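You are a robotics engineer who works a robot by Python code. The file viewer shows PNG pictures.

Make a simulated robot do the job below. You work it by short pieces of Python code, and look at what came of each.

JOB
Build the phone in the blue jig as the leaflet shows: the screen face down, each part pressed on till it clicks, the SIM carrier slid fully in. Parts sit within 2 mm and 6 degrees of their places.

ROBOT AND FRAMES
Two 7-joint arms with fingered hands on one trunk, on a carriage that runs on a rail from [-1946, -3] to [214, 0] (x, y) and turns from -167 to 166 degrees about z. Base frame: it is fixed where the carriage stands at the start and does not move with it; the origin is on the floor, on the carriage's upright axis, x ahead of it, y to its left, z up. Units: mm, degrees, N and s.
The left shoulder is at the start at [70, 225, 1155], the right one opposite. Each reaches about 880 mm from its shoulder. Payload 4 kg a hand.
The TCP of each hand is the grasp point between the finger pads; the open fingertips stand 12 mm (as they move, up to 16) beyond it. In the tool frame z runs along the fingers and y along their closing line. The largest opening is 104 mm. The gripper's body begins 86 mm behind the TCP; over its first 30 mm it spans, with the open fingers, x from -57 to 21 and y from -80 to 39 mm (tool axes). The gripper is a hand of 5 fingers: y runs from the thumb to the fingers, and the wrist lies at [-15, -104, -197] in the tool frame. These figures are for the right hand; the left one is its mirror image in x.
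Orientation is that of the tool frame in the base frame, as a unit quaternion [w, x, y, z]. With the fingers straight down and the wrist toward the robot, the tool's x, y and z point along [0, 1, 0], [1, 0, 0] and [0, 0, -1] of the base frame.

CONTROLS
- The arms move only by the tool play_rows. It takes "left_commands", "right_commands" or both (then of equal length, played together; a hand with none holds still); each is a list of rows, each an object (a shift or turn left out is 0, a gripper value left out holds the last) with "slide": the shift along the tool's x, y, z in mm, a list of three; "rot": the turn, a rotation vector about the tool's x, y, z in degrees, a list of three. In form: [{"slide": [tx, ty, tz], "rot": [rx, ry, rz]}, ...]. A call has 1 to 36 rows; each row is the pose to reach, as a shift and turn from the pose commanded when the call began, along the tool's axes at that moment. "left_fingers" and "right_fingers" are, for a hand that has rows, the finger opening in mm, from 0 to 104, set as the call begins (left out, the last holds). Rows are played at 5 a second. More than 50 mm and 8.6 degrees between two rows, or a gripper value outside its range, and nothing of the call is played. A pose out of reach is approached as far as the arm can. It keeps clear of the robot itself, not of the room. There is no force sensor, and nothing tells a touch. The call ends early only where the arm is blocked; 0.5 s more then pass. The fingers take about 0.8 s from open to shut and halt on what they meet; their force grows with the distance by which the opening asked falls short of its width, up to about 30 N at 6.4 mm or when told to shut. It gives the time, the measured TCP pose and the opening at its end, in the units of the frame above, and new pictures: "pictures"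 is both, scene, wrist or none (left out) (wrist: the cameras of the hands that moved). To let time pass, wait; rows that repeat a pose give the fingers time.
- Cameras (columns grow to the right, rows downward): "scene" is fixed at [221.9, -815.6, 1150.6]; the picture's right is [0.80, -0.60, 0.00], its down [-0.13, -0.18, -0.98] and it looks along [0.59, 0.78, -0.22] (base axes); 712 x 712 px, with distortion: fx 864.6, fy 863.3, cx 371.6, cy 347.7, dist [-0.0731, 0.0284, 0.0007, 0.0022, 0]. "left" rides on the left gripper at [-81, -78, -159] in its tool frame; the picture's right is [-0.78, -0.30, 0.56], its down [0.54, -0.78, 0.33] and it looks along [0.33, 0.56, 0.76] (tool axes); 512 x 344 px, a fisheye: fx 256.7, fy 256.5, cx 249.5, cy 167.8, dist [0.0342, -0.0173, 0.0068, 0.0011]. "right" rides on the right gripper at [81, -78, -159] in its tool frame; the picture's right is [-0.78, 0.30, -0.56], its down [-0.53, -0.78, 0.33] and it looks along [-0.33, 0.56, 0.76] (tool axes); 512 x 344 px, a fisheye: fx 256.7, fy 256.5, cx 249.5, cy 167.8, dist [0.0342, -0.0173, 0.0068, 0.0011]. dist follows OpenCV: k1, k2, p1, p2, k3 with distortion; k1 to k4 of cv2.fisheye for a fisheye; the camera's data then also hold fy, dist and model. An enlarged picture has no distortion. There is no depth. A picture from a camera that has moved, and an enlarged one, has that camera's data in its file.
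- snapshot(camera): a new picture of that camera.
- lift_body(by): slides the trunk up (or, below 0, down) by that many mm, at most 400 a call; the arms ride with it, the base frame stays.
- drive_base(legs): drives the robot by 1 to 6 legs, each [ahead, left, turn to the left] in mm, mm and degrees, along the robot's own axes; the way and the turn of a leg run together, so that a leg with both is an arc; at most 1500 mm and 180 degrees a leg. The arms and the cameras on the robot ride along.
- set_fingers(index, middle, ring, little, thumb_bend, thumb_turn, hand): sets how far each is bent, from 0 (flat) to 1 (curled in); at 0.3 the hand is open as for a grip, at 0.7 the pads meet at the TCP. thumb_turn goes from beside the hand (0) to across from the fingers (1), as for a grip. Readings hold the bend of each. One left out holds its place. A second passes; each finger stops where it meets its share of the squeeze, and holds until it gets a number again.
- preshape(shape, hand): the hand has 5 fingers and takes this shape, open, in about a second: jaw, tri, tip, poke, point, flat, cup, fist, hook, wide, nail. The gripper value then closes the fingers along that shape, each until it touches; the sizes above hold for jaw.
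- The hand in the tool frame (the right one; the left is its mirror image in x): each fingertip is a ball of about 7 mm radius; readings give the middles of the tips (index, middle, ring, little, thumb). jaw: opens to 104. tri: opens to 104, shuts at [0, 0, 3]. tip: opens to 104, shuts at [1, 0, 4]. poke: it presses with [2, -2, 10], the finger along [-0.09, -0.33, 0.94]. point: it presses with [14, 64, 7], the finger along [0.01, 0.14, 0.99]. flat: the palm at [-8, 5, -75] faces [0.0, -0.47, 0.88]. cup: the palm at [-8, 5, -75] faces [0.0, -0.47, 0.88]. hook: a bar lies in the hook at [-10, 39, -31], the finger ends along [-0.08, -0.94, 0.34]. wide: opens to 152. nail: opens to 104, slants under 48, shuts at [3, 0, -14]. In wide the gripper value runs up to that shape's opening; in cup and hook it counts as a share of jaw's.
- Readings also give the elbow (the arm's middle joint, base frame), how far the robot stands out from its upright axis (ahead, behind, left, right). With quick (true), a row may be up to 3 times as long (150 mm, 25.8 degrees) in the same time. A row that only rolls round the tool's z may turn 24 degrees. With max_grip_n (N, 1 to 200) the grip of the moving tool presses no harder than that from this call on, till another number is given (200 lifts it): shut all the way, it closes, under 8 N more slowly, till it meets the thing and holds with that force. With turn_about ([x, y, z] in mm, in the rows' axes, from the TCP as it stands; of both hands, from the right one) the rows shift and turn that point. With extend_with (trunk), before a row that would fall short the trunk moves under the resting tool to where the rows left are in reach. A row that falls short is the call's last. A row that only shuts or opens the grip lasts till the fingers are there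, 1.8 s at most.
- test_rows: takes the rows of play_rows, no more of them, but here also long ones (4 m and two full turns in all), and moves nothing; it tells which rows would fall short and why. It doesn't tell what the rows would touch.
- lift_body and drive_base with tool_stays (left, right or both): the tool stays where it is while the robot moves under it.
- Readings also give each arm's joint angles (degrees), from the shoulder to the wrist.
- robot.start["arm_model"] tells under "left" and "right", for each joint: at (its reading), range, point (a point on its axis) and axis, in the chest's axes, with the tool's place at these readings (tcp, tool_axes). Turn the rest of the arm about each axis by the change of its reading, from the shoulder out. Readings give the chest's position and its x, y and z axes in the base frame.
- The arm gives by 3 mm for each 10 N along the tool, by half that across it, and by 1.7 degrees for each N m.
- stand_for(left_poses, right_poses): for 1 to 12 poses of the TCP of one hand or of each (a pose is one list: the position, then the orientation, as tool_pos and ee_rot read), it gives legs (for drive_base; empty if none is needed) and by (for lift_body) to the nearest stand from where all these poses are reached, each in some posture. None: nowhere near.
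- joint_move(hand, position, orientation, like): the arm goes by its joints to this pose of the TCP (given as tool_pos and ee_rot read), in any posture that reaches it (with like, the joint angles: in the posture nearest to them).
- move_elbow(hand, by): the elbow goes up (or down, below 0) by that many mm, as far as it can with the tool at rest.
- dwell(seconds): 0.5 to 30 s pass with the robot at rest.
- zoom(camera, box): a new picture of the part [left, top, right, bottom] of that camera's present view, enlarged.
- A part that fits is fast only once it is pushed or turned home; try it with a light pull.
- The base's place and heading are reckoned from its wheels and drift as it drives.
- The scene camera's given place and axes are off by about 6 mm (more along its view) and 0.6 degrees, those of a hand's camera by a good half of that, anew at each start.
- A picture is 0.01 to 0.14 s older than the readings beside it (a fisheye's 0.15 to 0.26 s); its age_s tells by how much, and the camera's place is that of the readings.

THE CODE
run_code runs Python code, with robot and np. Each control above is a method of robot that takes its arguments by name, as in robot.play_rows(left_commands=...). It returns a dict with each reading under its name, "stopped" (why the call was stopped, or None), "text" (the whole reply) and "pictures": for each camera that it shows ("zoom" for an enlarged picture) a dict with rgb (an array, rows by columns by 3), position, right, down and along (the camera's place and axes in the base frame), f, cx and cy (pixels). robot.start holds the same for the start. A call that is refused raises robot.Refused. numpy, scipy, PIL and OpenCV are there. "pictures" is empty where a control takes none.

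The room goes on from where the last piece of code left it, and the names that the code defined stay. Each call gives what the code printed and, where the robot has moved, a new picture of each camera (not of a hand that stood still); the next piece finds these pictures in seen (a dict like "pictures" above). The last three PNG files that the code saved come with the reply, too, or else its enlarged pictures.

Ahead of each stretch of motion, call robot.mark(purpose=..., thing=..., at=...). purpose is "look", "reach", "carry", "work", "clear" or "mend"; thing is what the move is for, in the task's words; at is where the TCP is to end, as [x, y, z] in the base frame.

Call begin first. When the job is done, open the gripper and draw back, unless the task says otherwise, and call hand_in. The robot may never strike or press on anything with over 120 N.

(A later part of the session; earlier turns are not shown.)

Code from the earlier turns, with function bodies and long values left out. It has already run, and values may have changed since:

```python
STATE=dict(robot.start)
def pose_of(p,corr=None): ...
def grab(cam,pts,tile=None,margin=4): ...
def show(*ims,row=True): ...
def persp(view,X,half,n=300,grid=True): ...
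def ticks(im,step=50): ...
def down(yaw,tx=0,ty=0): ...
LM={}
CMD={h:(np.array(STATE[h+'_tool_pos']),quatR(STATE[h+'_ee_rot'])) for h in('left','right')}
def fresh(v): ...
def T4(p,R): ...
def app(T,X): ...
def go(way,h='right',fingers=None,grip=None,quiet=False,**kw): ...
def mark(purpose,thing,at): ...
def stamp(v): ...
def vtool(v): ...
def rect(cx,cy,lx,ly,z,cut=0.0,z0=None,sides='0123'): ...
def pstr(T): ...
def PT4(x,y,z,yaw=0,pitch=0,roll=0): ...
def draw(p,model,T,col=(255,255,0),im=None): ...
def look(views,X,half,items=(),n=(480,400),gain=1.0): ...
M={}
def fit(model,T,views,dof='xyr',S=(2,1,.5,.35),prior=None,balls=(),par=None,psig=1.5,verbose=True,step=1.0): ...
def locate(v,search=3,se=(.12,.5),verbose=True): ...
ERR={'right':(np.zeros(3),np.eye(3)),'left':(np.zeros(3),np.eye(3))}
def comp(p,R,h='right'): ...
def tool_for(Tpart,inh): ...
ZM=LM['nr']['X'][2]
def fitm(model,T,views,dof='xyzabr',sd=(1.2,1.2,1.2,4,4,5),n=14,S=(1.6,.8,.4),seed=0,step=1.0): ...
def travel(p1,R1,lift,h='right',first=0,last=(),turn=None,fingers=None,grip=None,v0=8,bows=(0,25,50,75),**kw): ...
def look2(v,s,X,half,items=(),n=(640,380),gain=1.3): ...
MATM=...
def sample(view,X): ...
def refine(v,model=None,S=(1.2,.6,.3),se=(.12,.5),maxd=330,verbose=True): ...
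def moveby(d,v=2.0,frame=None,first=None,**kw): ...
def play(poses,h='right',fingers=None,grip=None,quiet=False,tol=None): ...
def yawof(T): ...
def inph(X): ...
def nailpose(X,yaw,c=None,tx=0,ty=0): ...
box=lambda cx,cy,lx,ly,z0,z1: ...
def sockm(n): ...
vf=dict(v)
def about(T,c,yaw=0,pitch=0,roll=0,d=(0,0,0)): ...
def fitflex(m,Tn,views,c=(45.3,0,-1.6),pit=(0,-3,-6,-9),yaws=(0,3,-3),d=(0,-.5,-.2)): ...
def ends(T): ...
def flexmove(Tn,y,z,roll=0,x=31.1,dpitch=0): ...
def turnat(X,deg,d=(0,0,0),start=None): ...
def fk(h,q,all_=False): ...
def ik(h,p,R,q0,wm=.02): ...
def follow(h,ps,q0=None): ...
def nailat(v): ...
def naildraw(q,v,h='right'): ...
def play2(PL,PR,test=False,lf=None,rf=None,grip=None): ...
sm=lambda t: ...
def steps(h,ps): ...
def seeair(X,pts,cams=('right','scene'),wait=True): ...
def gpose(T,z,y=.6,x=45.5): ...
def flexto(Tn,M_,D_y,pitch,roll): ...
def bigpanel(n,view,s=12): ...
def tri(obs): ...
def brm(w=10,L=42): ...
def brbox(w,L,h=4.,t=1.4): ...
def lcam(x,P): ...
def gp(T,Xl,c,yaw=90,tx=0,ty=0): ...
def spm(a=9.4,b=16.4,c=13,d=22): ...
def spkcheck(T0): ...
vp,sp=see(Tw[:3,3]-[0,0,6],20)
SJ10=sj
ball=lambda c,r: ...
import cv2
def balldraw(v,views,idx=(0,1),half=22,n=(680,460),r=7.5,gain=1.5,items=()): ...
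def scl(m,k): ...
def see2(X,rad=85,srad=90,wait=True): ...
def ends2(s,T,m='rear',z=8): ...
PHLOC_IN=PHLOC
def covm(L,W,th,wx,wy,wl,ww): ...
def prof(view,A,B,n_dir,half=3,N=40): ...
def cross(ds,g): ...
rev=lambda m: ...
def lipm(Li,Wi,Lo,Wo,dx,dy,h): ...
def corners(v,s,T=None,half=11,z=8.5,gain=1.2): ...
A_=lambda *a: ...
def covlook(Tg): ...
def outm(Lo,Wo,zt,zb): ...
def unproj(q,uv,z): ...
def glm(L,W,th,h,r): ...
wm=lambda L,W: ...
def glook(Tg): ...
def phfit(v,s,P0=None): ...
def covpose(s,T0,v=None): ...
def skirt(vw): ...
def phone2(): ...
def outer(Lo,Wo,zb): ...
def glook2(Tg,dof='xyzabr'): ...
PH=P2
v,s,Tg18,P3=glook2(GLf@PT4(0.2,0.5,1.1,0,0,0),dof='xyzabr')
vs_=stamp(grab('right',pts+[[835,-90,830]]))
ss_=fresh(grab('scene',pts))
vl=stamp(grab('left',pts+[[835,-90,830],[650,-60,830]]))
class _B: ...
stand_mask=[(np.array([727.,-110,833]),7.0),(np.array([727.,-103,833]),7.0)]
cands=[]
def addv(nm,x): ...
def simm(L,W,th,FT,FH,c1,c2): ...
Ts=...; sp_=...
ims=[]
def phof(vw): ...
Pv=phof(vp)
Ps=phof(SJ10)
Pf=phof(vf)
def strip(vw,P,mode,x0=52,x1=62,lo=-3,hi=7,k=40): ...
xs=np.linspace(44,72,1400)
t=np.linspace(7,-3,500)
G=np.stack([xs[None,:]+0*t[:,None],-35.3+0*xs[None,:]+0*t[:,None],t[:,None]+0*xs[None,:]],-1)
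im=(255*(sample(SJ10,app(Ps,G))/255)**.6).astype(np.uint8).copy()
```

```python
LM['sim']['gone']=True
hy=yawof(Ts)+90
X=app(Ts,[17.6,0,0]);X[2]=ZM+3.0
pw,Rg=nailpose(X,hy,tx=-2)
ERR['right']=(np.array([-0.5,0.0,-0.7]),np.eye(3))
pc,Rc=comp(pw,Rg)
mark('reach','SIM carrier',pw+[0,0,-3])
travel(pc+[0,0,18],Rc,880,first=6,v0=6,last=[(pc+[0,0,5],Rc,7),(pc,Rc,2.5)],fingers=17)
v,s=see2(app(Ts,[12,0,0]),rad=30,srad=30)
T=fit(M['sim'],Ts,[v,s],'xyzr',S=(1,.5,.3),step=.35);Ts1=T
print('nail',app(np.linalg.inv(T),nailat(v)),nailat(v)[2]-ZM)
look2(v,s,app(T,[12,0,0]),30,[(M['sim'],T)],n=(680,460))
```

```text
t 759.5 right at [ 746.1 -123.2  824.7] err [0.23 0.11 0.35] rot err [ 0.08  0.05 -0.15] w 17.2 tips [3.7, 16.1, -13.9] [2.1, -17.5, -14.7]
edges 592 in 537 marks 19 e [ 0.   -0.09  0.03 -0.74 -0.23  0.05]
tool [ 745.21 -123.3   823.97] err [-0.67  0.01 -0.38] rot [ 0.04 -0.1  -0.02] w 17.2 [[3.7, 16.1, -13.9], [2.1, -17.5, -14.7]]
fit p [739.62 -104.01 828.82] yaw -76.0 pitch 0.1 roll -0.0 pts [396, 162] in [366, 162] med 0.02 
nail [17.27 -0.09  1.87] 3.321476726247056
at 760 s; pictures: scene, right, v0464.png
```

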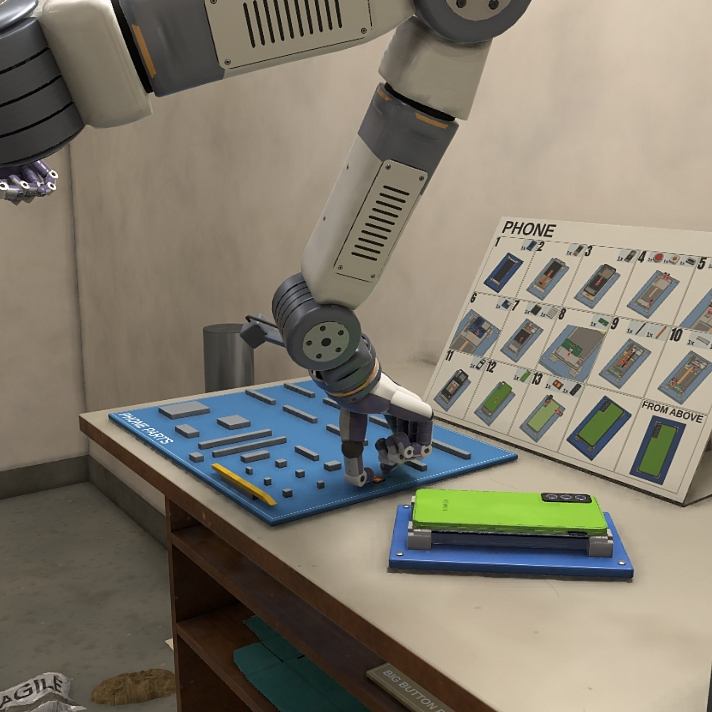

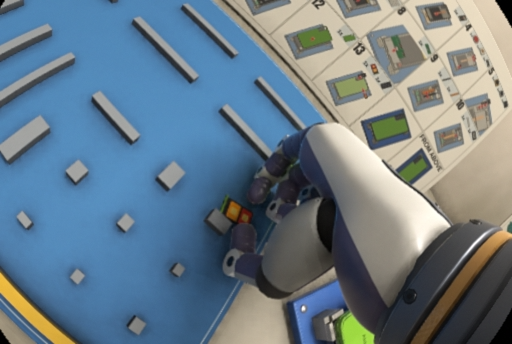

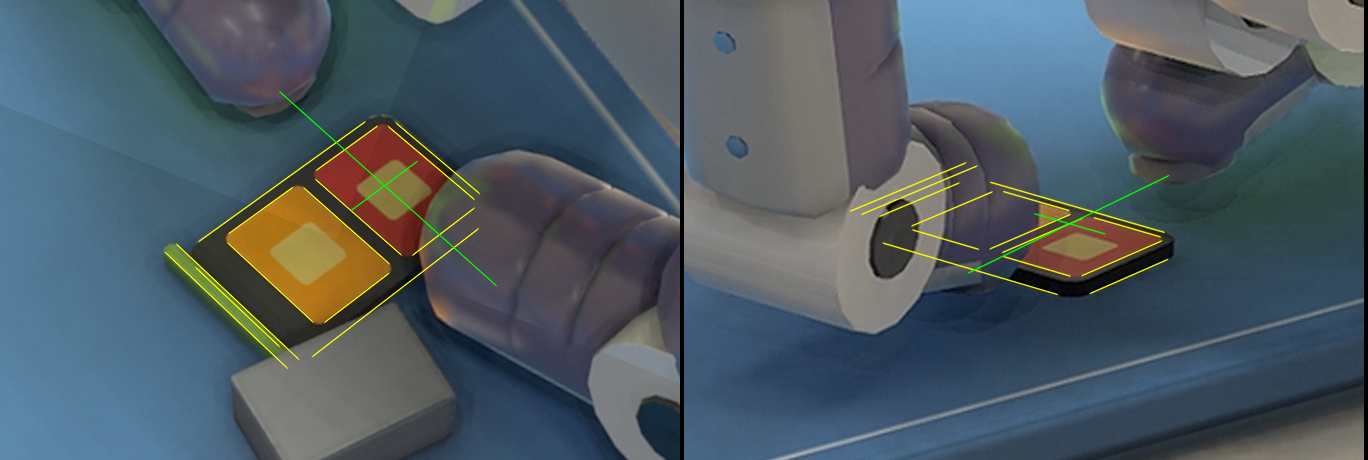

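```python
moveby([0.2,0,-3.0],v=1.3,frame=Ts1[:3,:3])
play([CMD['right']]*2,fingers=0,grip=4,quiet=True)
print(STATE['right_grip_width'])
p,R=CMD['right'];eu=Ts1[:3,0].copy();eu[2]=0
mark('carry','SIM carrier',p+eu*15.5)
go([(p+eu*1.0+[0,0,2.2],R,1.3),(p+eu*15.5+[0,0,2.2],R,4)],quiet=True)
v,s=see2(app(Ts1,[27,0,0]),rad=30,srad=30)
T=fitm(M['sim'],Ts1@PT4(15.5,0,1.2),[v,s],n=14,sd=(.8,1,.6,2,3,3),step=.35);Ts2=T
print('nail',app(np.linalg.inv(T),nailat(v)),nailat(v)[2]-ZM)
look2(v,s,app(T,[12,0,0]),24,[(M['sim'],T)],n=(680,460))
```

```text
5.3
edges 515 in 444 marks 20 e [-0.   -0.03  0.04 -0.87 -1.1  -0.72]
tool [ 749.16 -138.86  822.73] err [-0.51 -0.32 -0.82] rot [ 0.04 -0.09 -0.01] w 0.0 [[4.6, 4.4, -14.5], [3.0, -6.4, -14.4]]
scores [60, 60, 46, 41, 40]
fit p [743.62 -118.07 827.58] yaw -73.7 pitch -13.5 roll -10.2 pts [181, 87] in [117, 42] med 0.09 
nail [18.59 -0.79 -2.77] 2.084265937269265
at 765 s; pictures: scene, right, v0465.png
```

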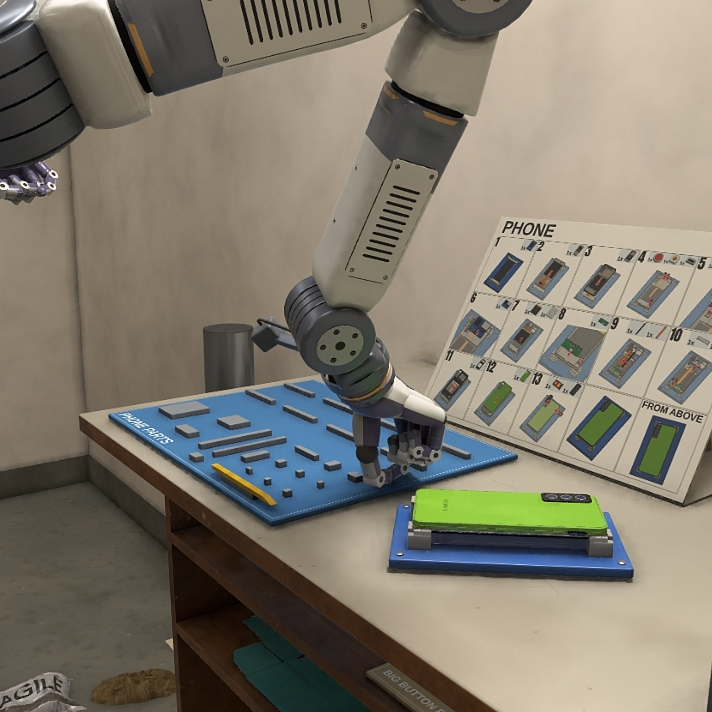

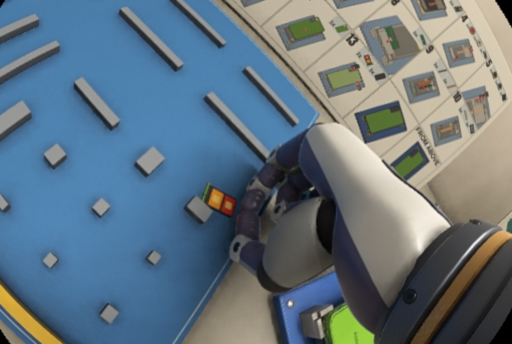

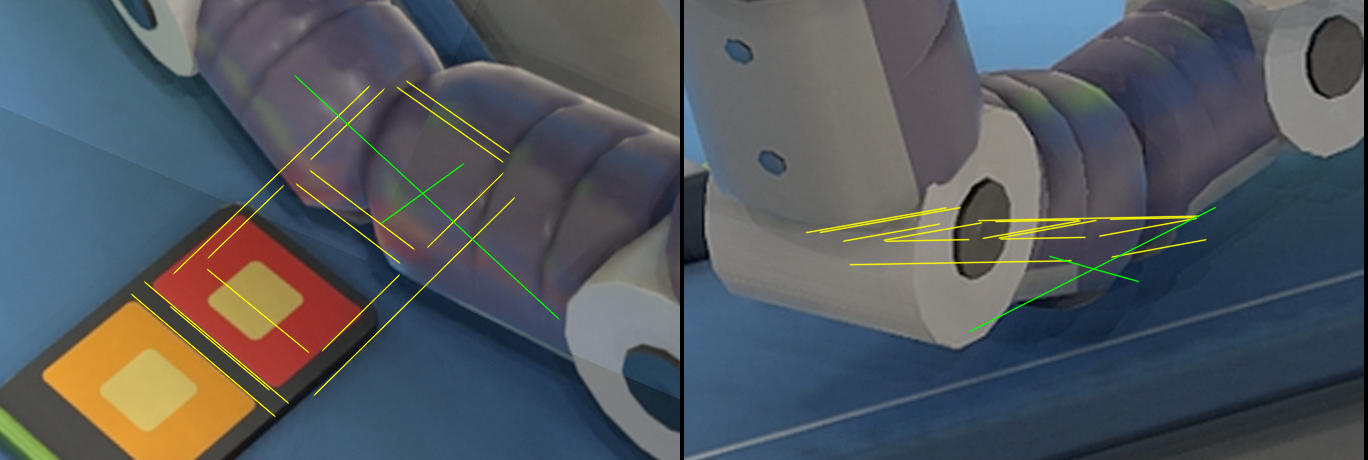

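```python
mark('mend','SIM carrier',CMD['right'][0])
play([CMD['right']]*2,fingers=17,grip=3,quiet=True)
v,s=see2(app(Ts1,[22,0,0]),rad=32,srad=30,wait=False)
T=fitm(M['sim'],Ts1@PT4(0.5,1.5,0,3),[v],dof='xyr',n=24,sd=(1.5,2,.6,2,3,6),step=.35);Ts2=T
print(pstr(np.linalg.inv(Ts1)@T))
p,R=vtool(v);print('NC height',nailat(v)[2]-ZM)
look([v],app(T,[18,0,0]),30,[(M['sim'],T)],n=(900,600),gain=1.4)
X=p+R@np.array([2.5,0,-8.])
q=persp(s,X,17,(1300,560));a=q['rgb'].astype(float);q['rgb']=(255*np.clip(a/np.percentile(a,99),0,1)**.6).astype(np.uint8)
g=[(np.array([2.5,-20,z]),np.array([2.5,20,z]),None) for z in(-6.7,)]+[(np.array([2.5,y,-6.7]),np.array([2.5,y,-9.7]),None) for y in(-15,-10,10,15)]
draw(q,g,T4(p,R),(255,255,0));show(ticks(q['rgb']))
```

```text
edges 513 in 446 marks 20 e [ 0.   -0.03  0.04 -0.94 -1.31 -0.73]
tool [ 749.08 -138.97  822.67] err [-0.59 -0.43 -0.87] rot [ 0.03 -0.09 -0.01] w 17.2 [[3.3, 16.2, -13.8], [1.7, -16.1, -15.5]]
scores [139, 139, 139, 139, 139]
fit p [739.36 -104.22 828.81] yaw -71.4 pitch 0.1 roll 0.0 pts [458] in [416] med 0.03 
p [0.14 -0.30 0.00] yaw 4.6 pitch 0.0 roll 0.0
NC height 2.0239316767821265
at 766 s; pictures: scene, right, v0466.png, v0467.png
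```

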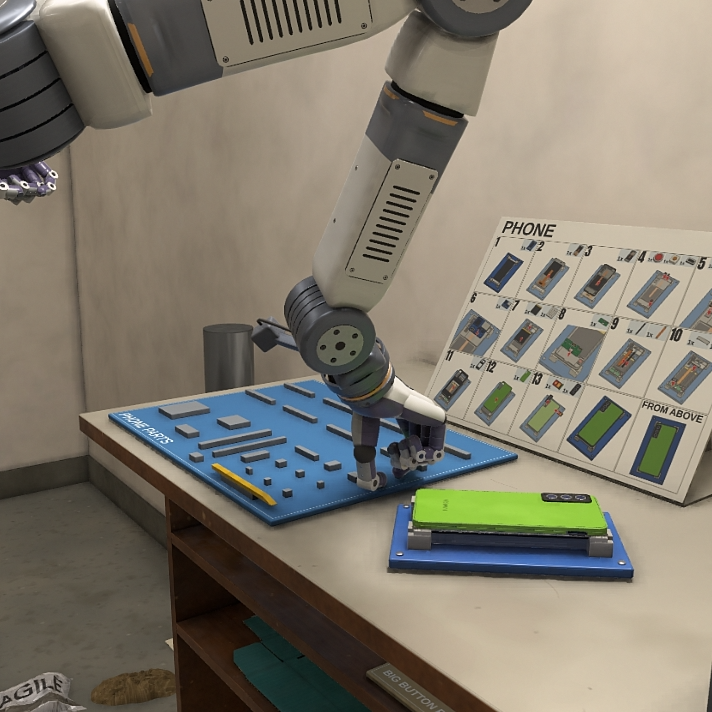

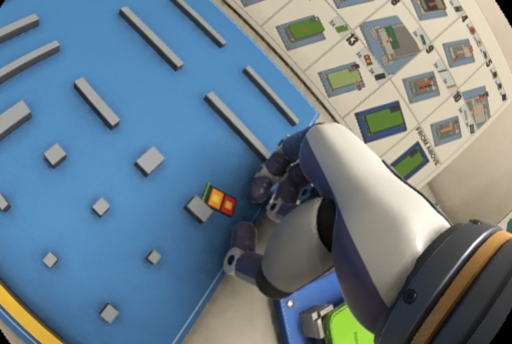

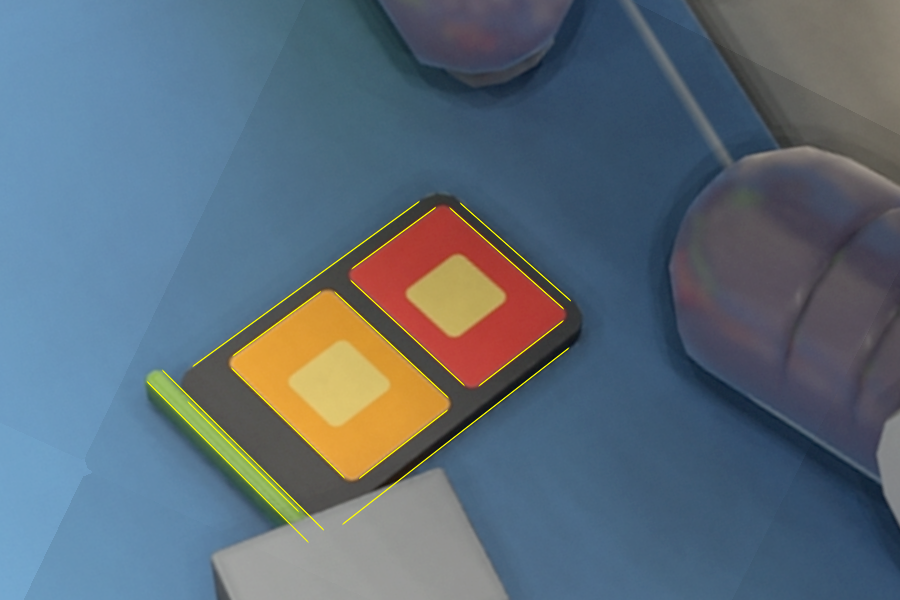

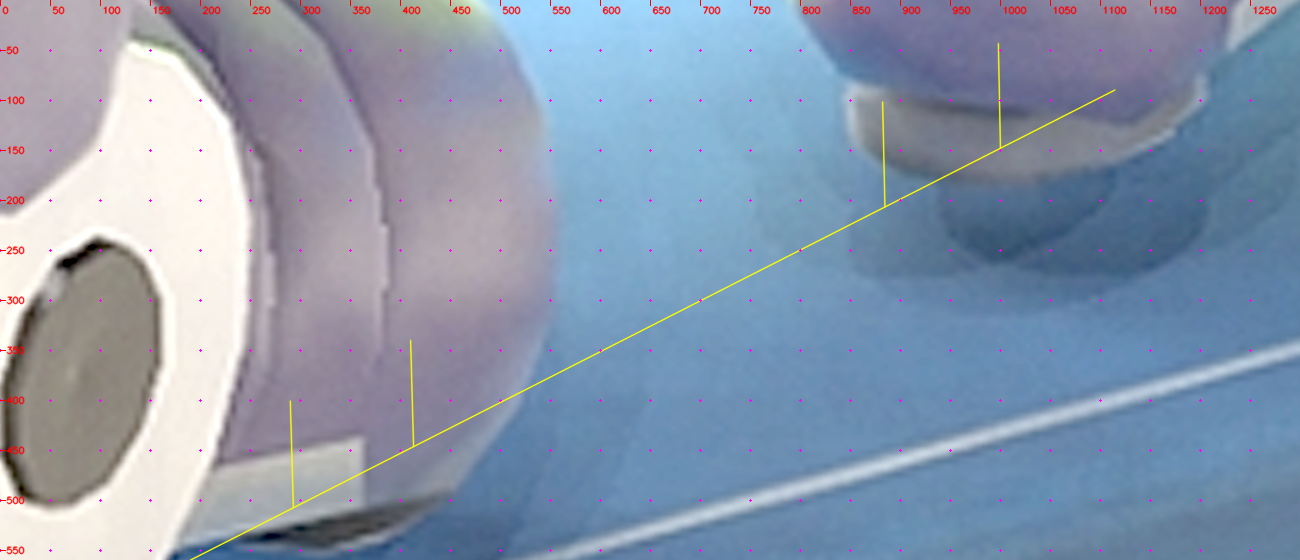

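```python
hy=yawof(Ts2)+180
X=app(Ts2,[11.3,2.0,0]);X[2]=ZM+3.0
NM=np.array([2.2,-0.4,-6.6])
pw,Rg=nailpose(X,hy,c=NM,tx=-1)
ERR['right']=(np.array([-0.3,0.0,-0.6]),np.eye(3))
pc,Rc=comp(pw,Rg)
mark('reach','SIM carrier',pw+[0,0,-3])
p,R=CMD['right']
go([(p+[0,0,5],R,5),(p+[0,3,11],down(30,-2,0),8),(pc+[0,-2,10],down(hy-12,-1,0),10),(pc+[0,0,6],Rc,5),(pc,Rc,3)],fingers=27)
v,s=see2(app(Ts2,[12,0,0]),rad=32,srad=30)
T=fit(M['sim'],Ts2,[v],'xyr',S=(1,.5,.3),step=.35);Ts3=T
print('nail',app(np.linalg.inv(T),nailat(v)),nailat(v)[2]-ZM)
look2(v,s,app(T,[10,0,0]),30,[(M['sim'],T)],n=(680,460))
```

```text
t 769.4 right at [ 746.6 -112.3  824.1] err [-0.48  0.81 -0.23] rot err [ 0.09 -0.27  0.07] w 26.7 tips [2.0, 21.3, -14.5] [3.6, -21.3, -15.0]
edges 412 in 338 marks 14 e [ 0.03  0.02 -0.04  0.3   0.02 -0.27]
tool [ 747.3  -112.61  823.06] err [ 0.23  0.5  -1.27] rot [ 0.14 -0.26 -0.03] w 26.7 [[2.0, 21.3, -14.5], [3.6, -21.3, -15.0]]
fit p [739.32 -104.08 828.82] yaw -71.4 pitch 0.1 roll 0.0 pts [401] in [394] med 0.03 
nail [11.51  1.97  1.18] 2.6419569194317774
at 770 s; pictures: scene, right, v0468.png
```

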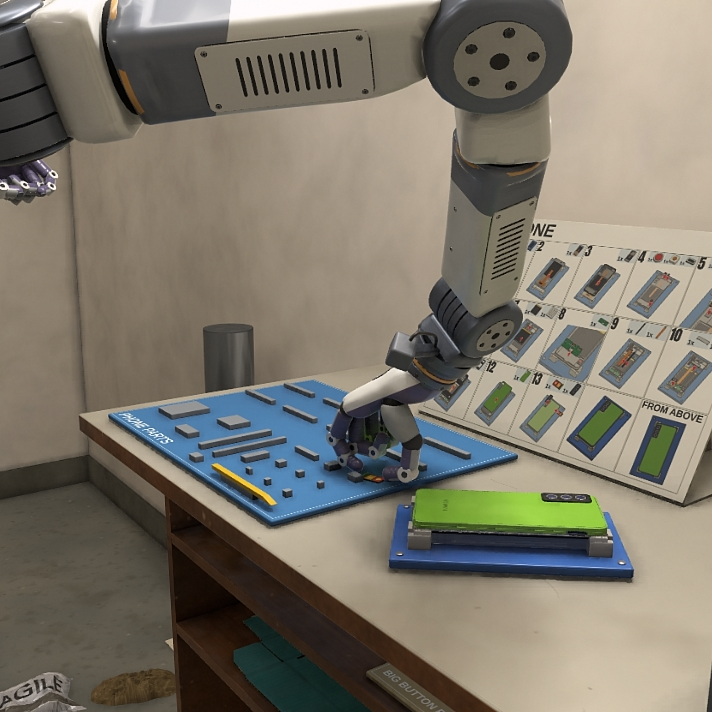

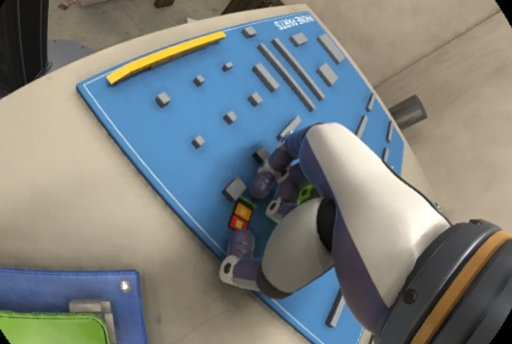

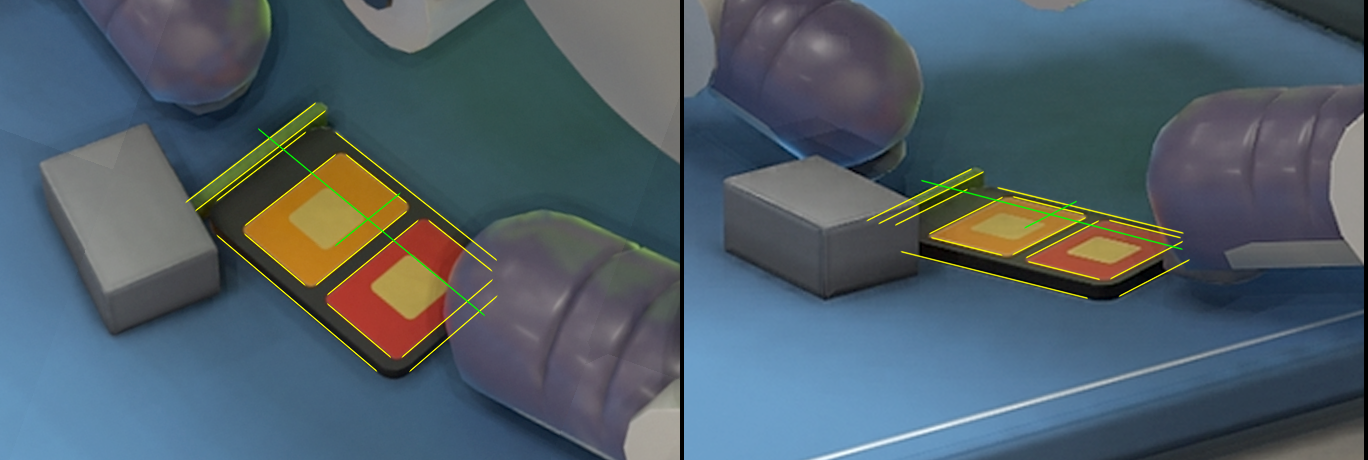

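```python
moveby([0,0,-3.0],v=1.2,frame=Ts3[:3,:3])
play([CMD['right']]*2,fingers=0,grip=4,quiet=True)
v,s=see2(app(Ts3,[12,0,0]),rad=32,srad=30)
T=fitm(M['sim'],Ts3,[v,s],n=12,sd=(.8,.8,.4,2,2,2),step=.35);Ts4=T
print('nail',app(np.linalg.inv(T),nailat(v)),nailat(v)[2]-ZM)
look2(v,s,app(T,[10,0,0]),22,[(M['sim'],T)],n=(680,460))
```

```text
edges 412 in 351 marks 15 e [ 0.06 -0.   -0.1   0.38  0.14 -0.02]
tool [ 747.38 -112.55  821.24] err [ 0.31  0.55 -0.09] rot [ 0.15 -0.25 -0.03] w 19.5 [[2.7, 17.2, -13.0], [3.3, -19.1, -15.4]]
scores [224, 224, 224, 224, 224]
fit p [739.98 -103.16 828.73] yaw -71.7 pitch -0.4 roll -0.2 pts [353, 359] in [346, 326] med 0.03 
nail [12.13  1.21 -0.69] 0.8032096413353429
at 773 s; pictures: scene, right, v0469.png
```

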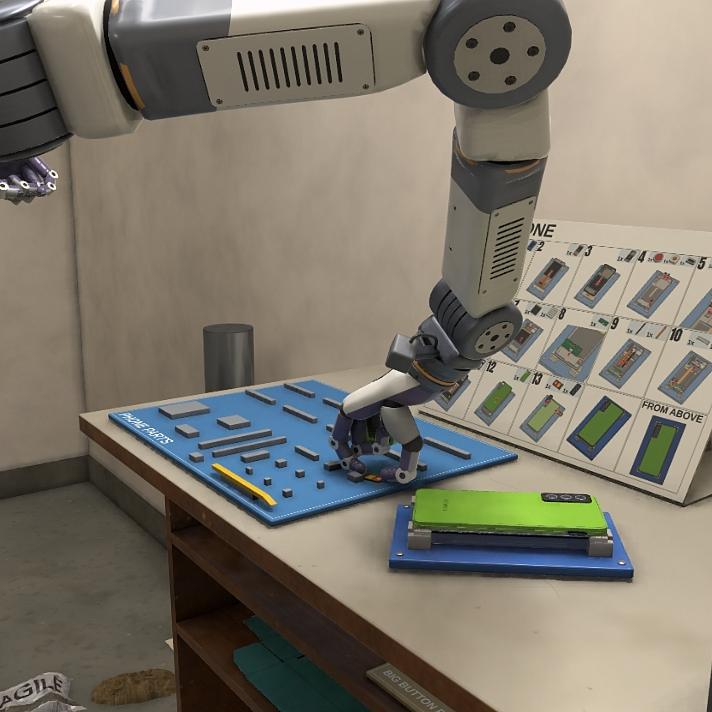

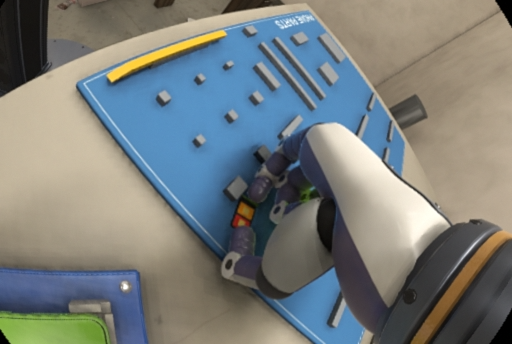

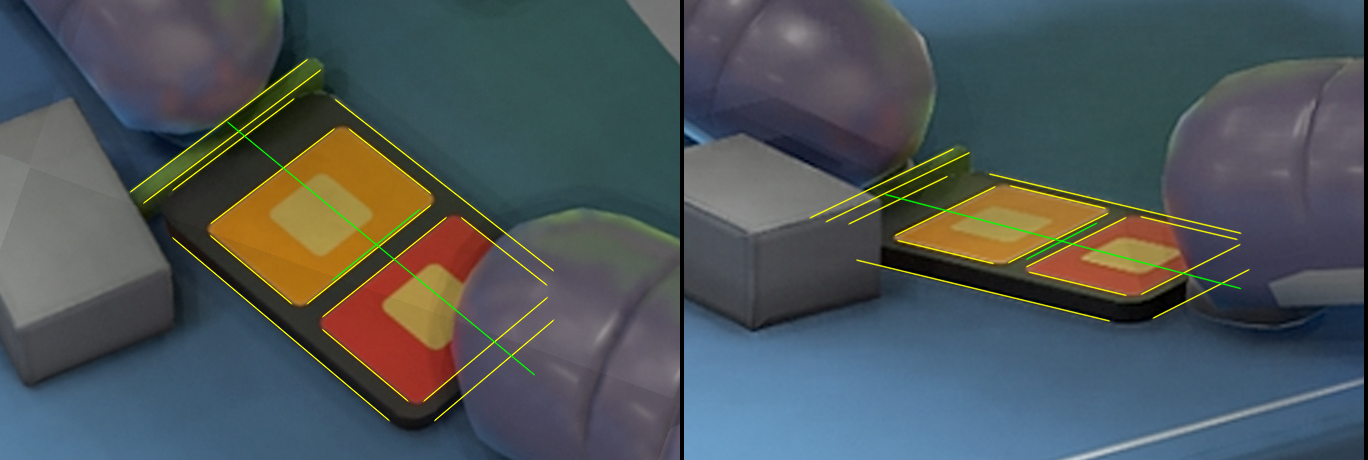

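```python
bar=box(0,0,7.66,78.19,0,-7) if False else rect(0,0,7.66,78.19,0,cut=1,z0=-6.9)
vb_=stamp(grab('right',[[803+a,b,834] for a in(-12,12) for b in(-135,-50)]));locate(vb_,verbose=False);refine(vb_,MATM,maxd=900,verbose=False)
vl=stamp(grab('left',[[803+a,b,834] for a in(-90,12) for b in(-135,-50)]));locate(vl,verbose=False);refine(vl,MATM,maxd=900,verbose=False)
sb_=fresh(grab('scene',[[803+a,b,834] for a in(-12,12) for b in(-135,-50)]))
TB_=fit(bar,PT4(802.8,-91,834.25),[vl,sb_],'xy',S=(1.5,.8,.4))
INH=np.linalg.inv(T4(*vtool(v)))@Ts4
p,R=CMD['right']
Tw=PT4(TB_[0,3],-100,834.25+1.47+2.5,-90)
ERR['right']=(np.array([0.0,0.2,-0.8]),np.eye(3))
pt,Rt=comp(*tool_for(Tw,INH))
mark('carry','SIM carrier',pt+[0,0,-2.5])
go([(p+[0.8,0,3.5],R,1.5)],quiet=True)
print(STATE['right_grip_width'])
if STATE['right_grip_width']>17.5:
    go([(p+[6,0,11],R,5),(pt+[-6,0,3],Rt,12),(pt,Rt,4)],wmax=4)
v,s=see2(app(Tw,[12,0,0]),rad=32,srad=30)
T=fitm(M['sim'],T4(*vtool(v))@INH,[v,s],n=12,sd=(.8,.8,.6,3,2,2),step=.35);Ts5=T
print('nail',app(np.linalg.inv(T),nailat(v)))
look2(v,s,app(T,[10,0,-2]),26,[(M['sim'],T),(bar,TB_)],n=(680,460))
```

```text
fit p [802.95 -89.79 834.25] yaw 0.0 pitch 0.0 roll 0.0 pts [138, 90] in [75, 35] med 0.12 
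19.4
t 775.5 right at [ 807.9 -111.9  833.2] err [ 0.88 -0.35  1.53] rot err [ 0.05 -0.5  -0.11] w 20.6 tips [4.1, 16.3, -14.3] [3.3, -19.1, -15.4]
edges 557 in 467 marks 15 e [-0.03 -0.1   0.01 -0.43  0.35 -0.42]
tool [ 806.87 -112.47  831.88] err [-0.14 -0.92  0.22] rot [-0.01 -0.53 -0.12] w 20.7 [[4.1, 16.3, -14.3], [3.3, -19.1, -15.4]]
scores [208, 208, 208, 208, 208]
fit p [802.43 -101.21 840.18] yaw -89.7 pitch 2.5 roll 2.0 pts [329, 314] in [310, 312] med 0.02 
nail [12.12  1.41 -1.14]
at 776 s; pictures: scene, right, v0470.png
```

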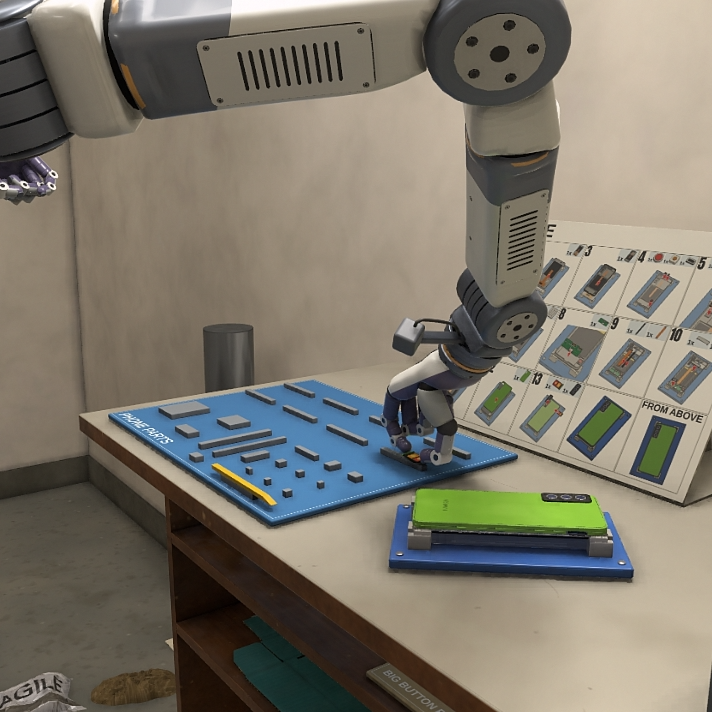

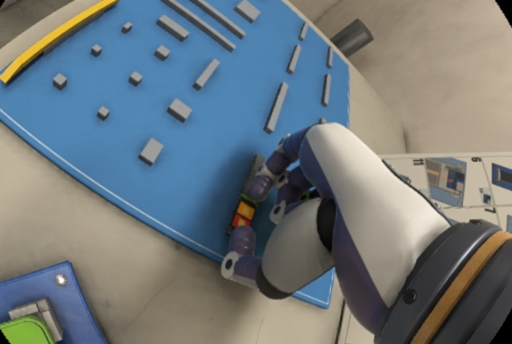

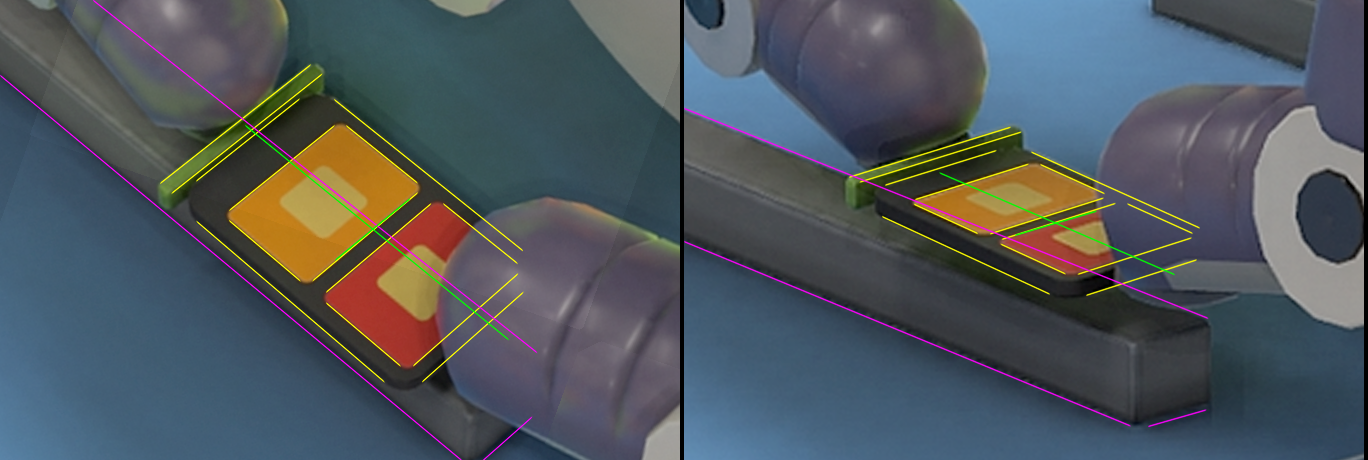

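```python
p,R=CMD['right']
go([(p+[0.4,0,-2.9],R,1.0)],quiet=True)
mark('clear','SIM carrier',CMD['right'][0])
play([CMD['right']]*2,fingers=26,quiet=True)
v,s=see2(app(Tw,[12,0,-2]),rad=32,srad=30,wait=False)
T=fitm(M['sim'],PT4(802.8,-101.2,835.72,-90),[v,s],n=12,sd=(.8,.8,.2,.5,.5,3),step=.35);Ts6=T
print('nail',app(np.linalg.inv(T),nailat(v)))
look2(v,s,app(T,[10,0,-2]),26,[(M['sim'],T),(bar,TB_)],n=(680,460))
```

```text
edges 549 in 461 marks 15 e [-0.09 -0.06  0.03  0.3   0.11 -0.51]
tool [ 807.32 -112.    828.01] err [-0.1  -0.45 -0.76] rot [-0.02 -0.53 -0.12] w 25.9 [[3.4, 19.3, -14.4], [1.8, -21.3, -14.9]]
scores [257, 257, 257, 257, 257]
fit p [803.01 -100.87 835.85] yaw -89.1 pitch 0.3 roll -0.2 pts [416, 390] in [415, 338] med 0.03 
nail [11.95  1.2  -1.07]
at 778 s; pictures: scene, right, v0471.png
```

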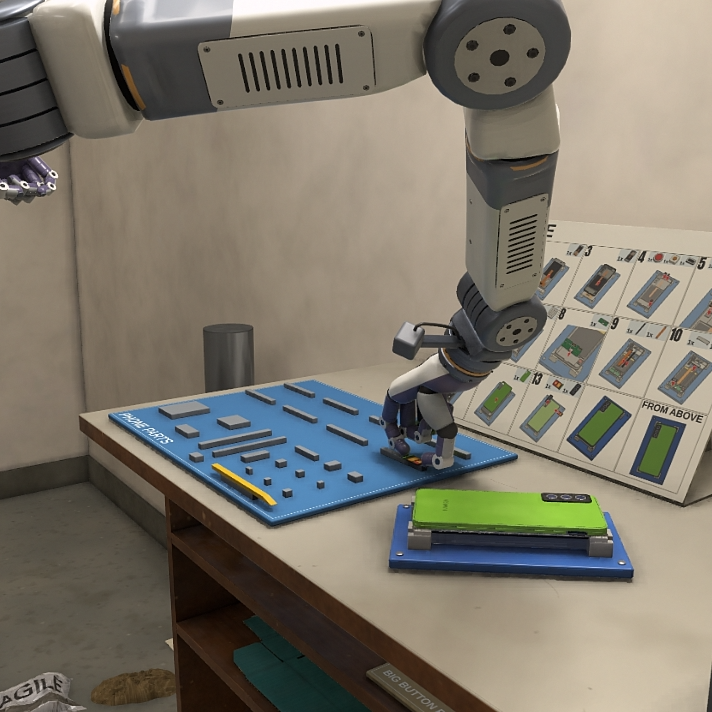

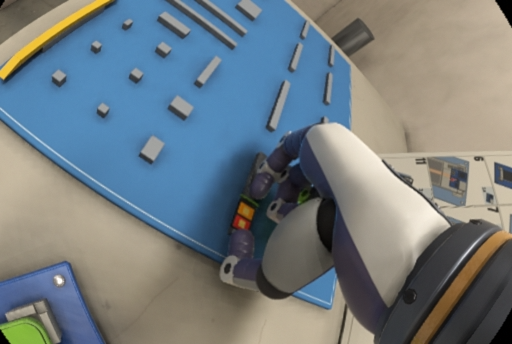

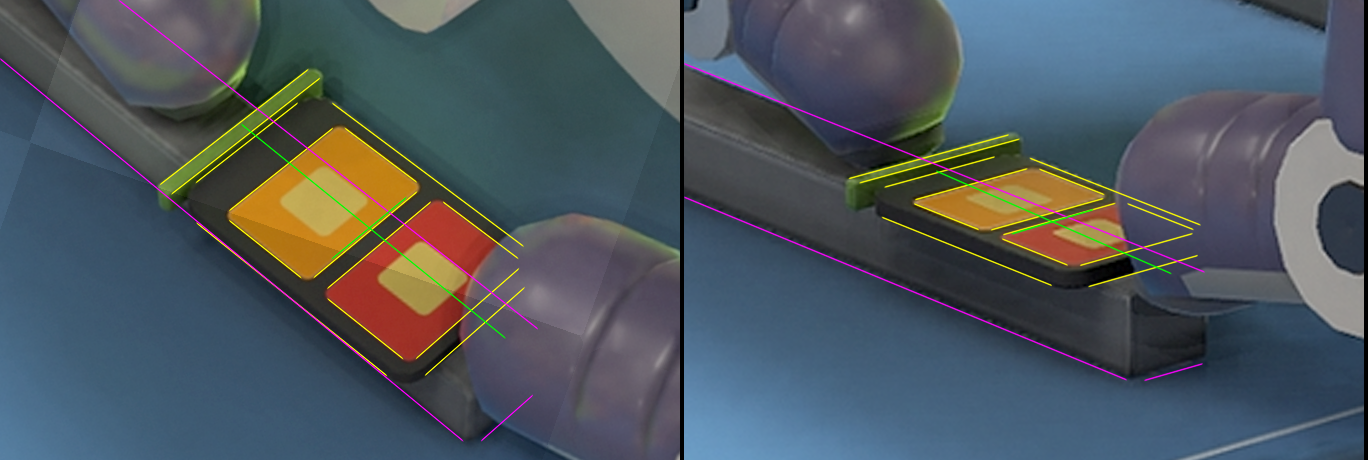

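```python
hy=yawof(Ts6)+90
X=app(Ts6,[4.7,0,-2.25])
pw,Rg=nailpose(X,hy,tx=0)
ERR['right']=(np.array([-0.4,0.0,-0.7]),np.eye(3))
pc,Rc=comp(pw,Rg)
mark('reach','SIM carrier',pw)
p,R=CMD['right']
go([(p+[0,0,4.5],R,2.5),(p+[0,1,8],down(75,-1,0),8),(pc+[0,0,9.5],down(hy+12,0,0),10),(pc+[0,0,6],Rc,5)],quiet=True)
go([(pc+[0,0,2],Rc,2),(pc,Rc,1.0)],fingers=17)
v,s=see2(app(Ts6,[10,0,0]),rad=32,srad=30)
T=fit(M['sim'],Ts6,[v],'xyr',S=(1,.5,.3),step=.35);Ts7=T
print('nail',app(np.linalg.inv(T),nailat(v)))
look2(v,s,app(T,[8,0,0]),24,[(M['sim'],T)],n=(680,460))
```

```text
t 782.9 right at [ 805.1 -107.8  829.1] err [0.98 0.55 1.53] rot err [-0.08 -0.08  0.04] w 16.9 tips [3.5, 15.4, -14.0] [1.5, -16.0, -14.8]
edges 420 in 327 marks 17 e [ 0.09  0.02  0.05 -1.44 -0.66 -0.28]
tool [ 802.76 -108.4   827.91] err [-1.36 -0.05  0.34] rot [ 0.02 -0.12  0.09] w 18.6 [[2.9, 15.9, -13.7], [2.4, -17.3, -14.7]]
fit p [803.22 -101.12 835.84] yaw -89.7 pitch 0.3 roll -0.2 pts [359] in [304] med 0.04 
nail [ 4.49 -1.14 -1.22]
at 783 s; pictures: scene, right, v0472.png
```

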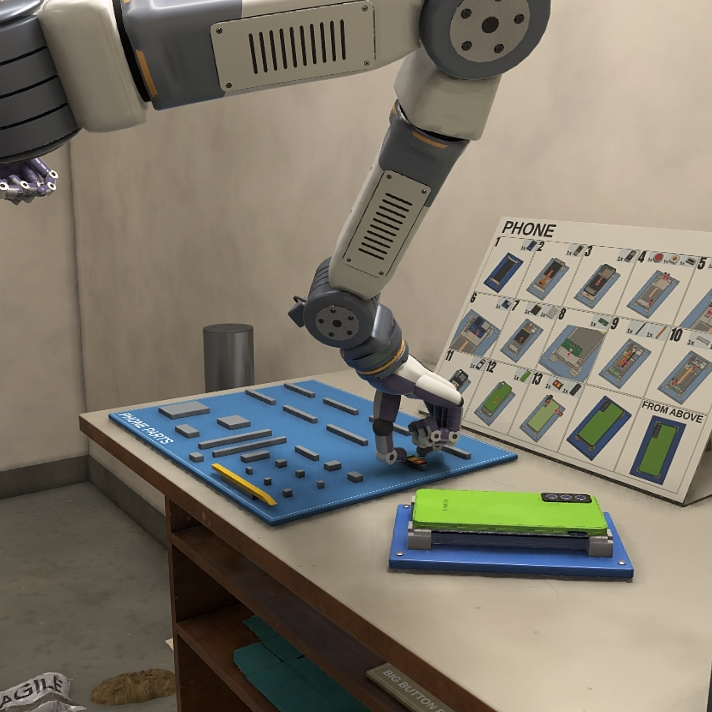

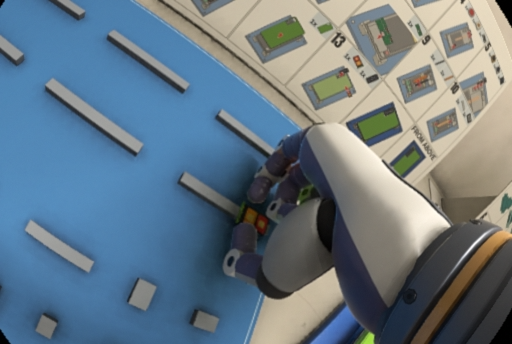

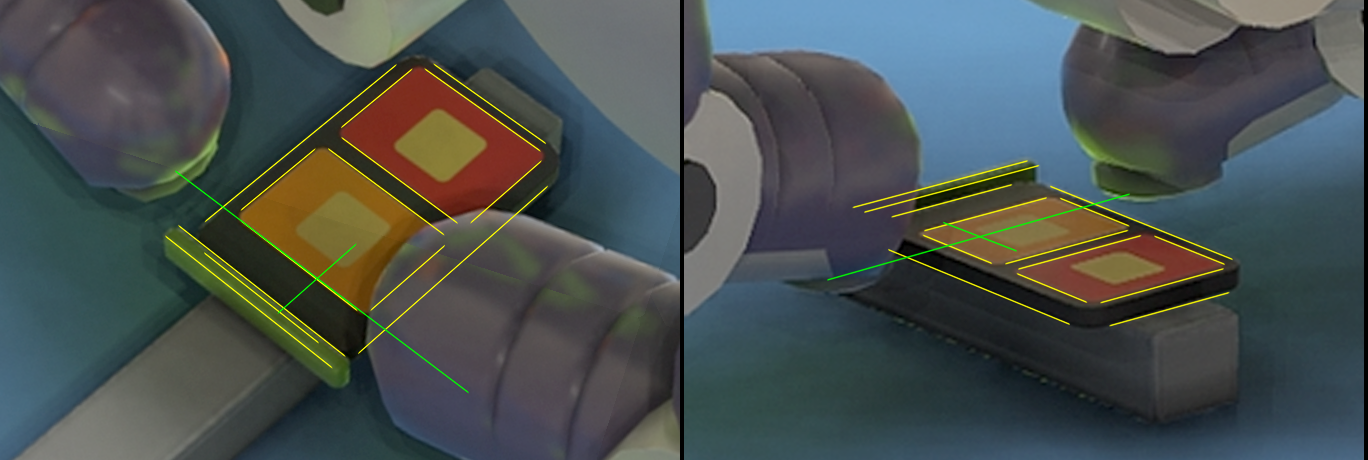

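```python
moveby([0.1,0.7,-0.25],v=0.5,frame=Ts7[:3,:3])
v,s=see2(app(Ts6,[10,0,0]),rad=32,srad=30)
T=fit(M['sim'],Ts7,[v],'xyr',S=(1,.5,.3),step=.35);Ts7=T
print('nail',app(np.linalg.inv(T),nailat(v)))
look([s],app(T,[5,0,-1]),18,[(M['sim'],T)],n=(1200,520),gain=1.8)
```

```text
edges 419 in 333 marks 17 e [ 0.07  0.    0.03 -0.28 -1.   -0.2 ]
tool [ 803.61 -109.02  827.97] err [-1.22 -0.58  0.65] rot [ 0.02 -0.12  0.08] w 18.3 [[2.9, 15.9, -13.7], [2.4, -17.3, -14.7]]
fit p [803.21 -101.14 835.84] yaw -89.7 pitch 0.3 roll -0.2 pts [358] in [321] med 0.04 
nail [ 5.1  -0.3  -1.15]
at 784 s; pictures: scene, v0473.png
```

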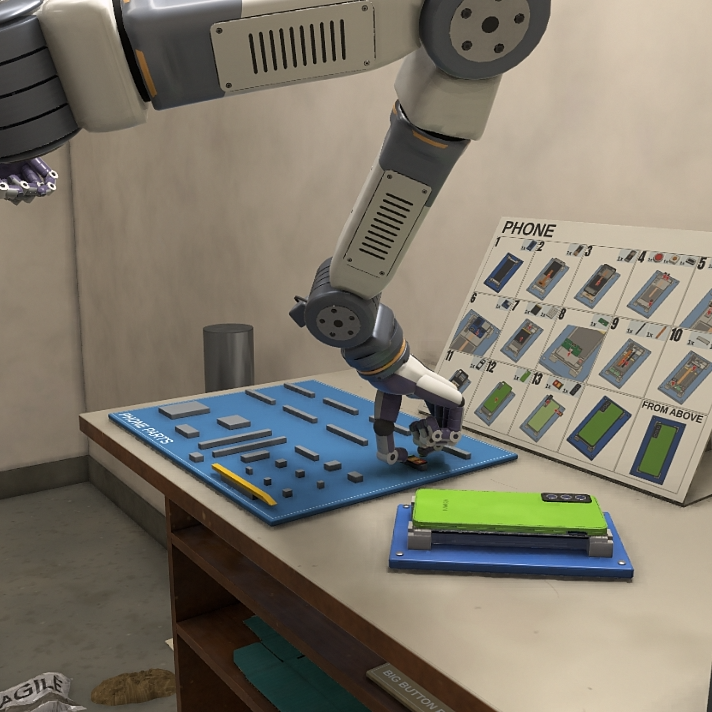

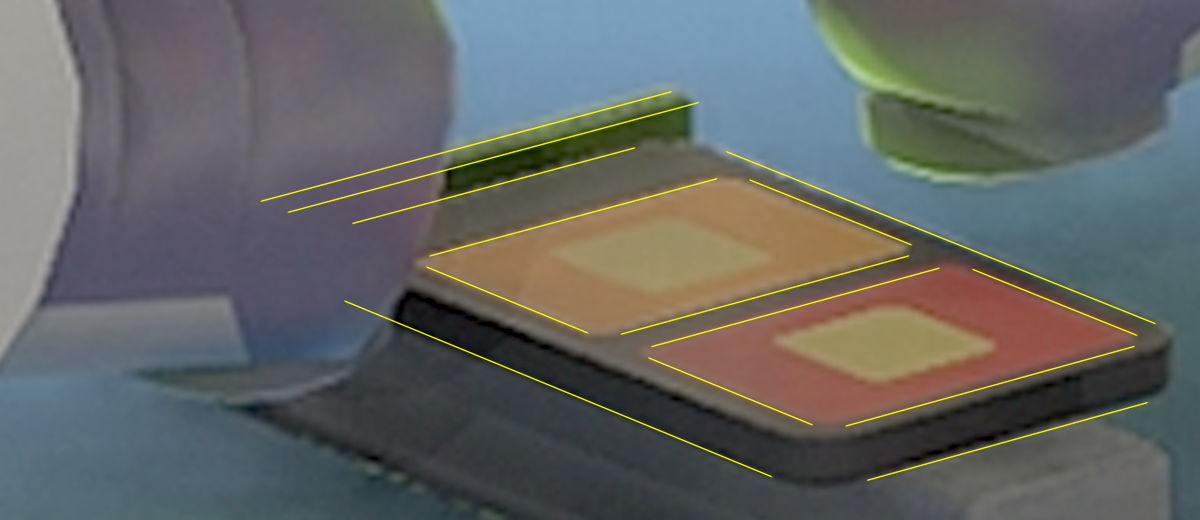

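```python
moveby([-0.2,0,-0.35],v=0.5,frame=Ts7[:3,:3])
v,s=see2(app(Ts6,[10,0,0]),rad=32,srad=30)
print('nail',app(np.linalg.inv(Ts7),nailat(v)))
```

```text
edges 416 in 332 marks 16 e [ 0.05 -0.01  0.01 -1.22 -0.61 -0.18]
tool [ 803.6  -109.03  826.95] err [-1.22 -0.79 -0.02] rot [ 0.01 -0.11  0.08] w 18.3 [[2.9, 15.9, -13.7], [2.4, -17.3, -14.7]]
nail [ 5.12 -0.3  -2.16]
at 785 s; pictures: scene, 6889_zoom.png, 6890_zoom.png, 6892_zoom.png
```

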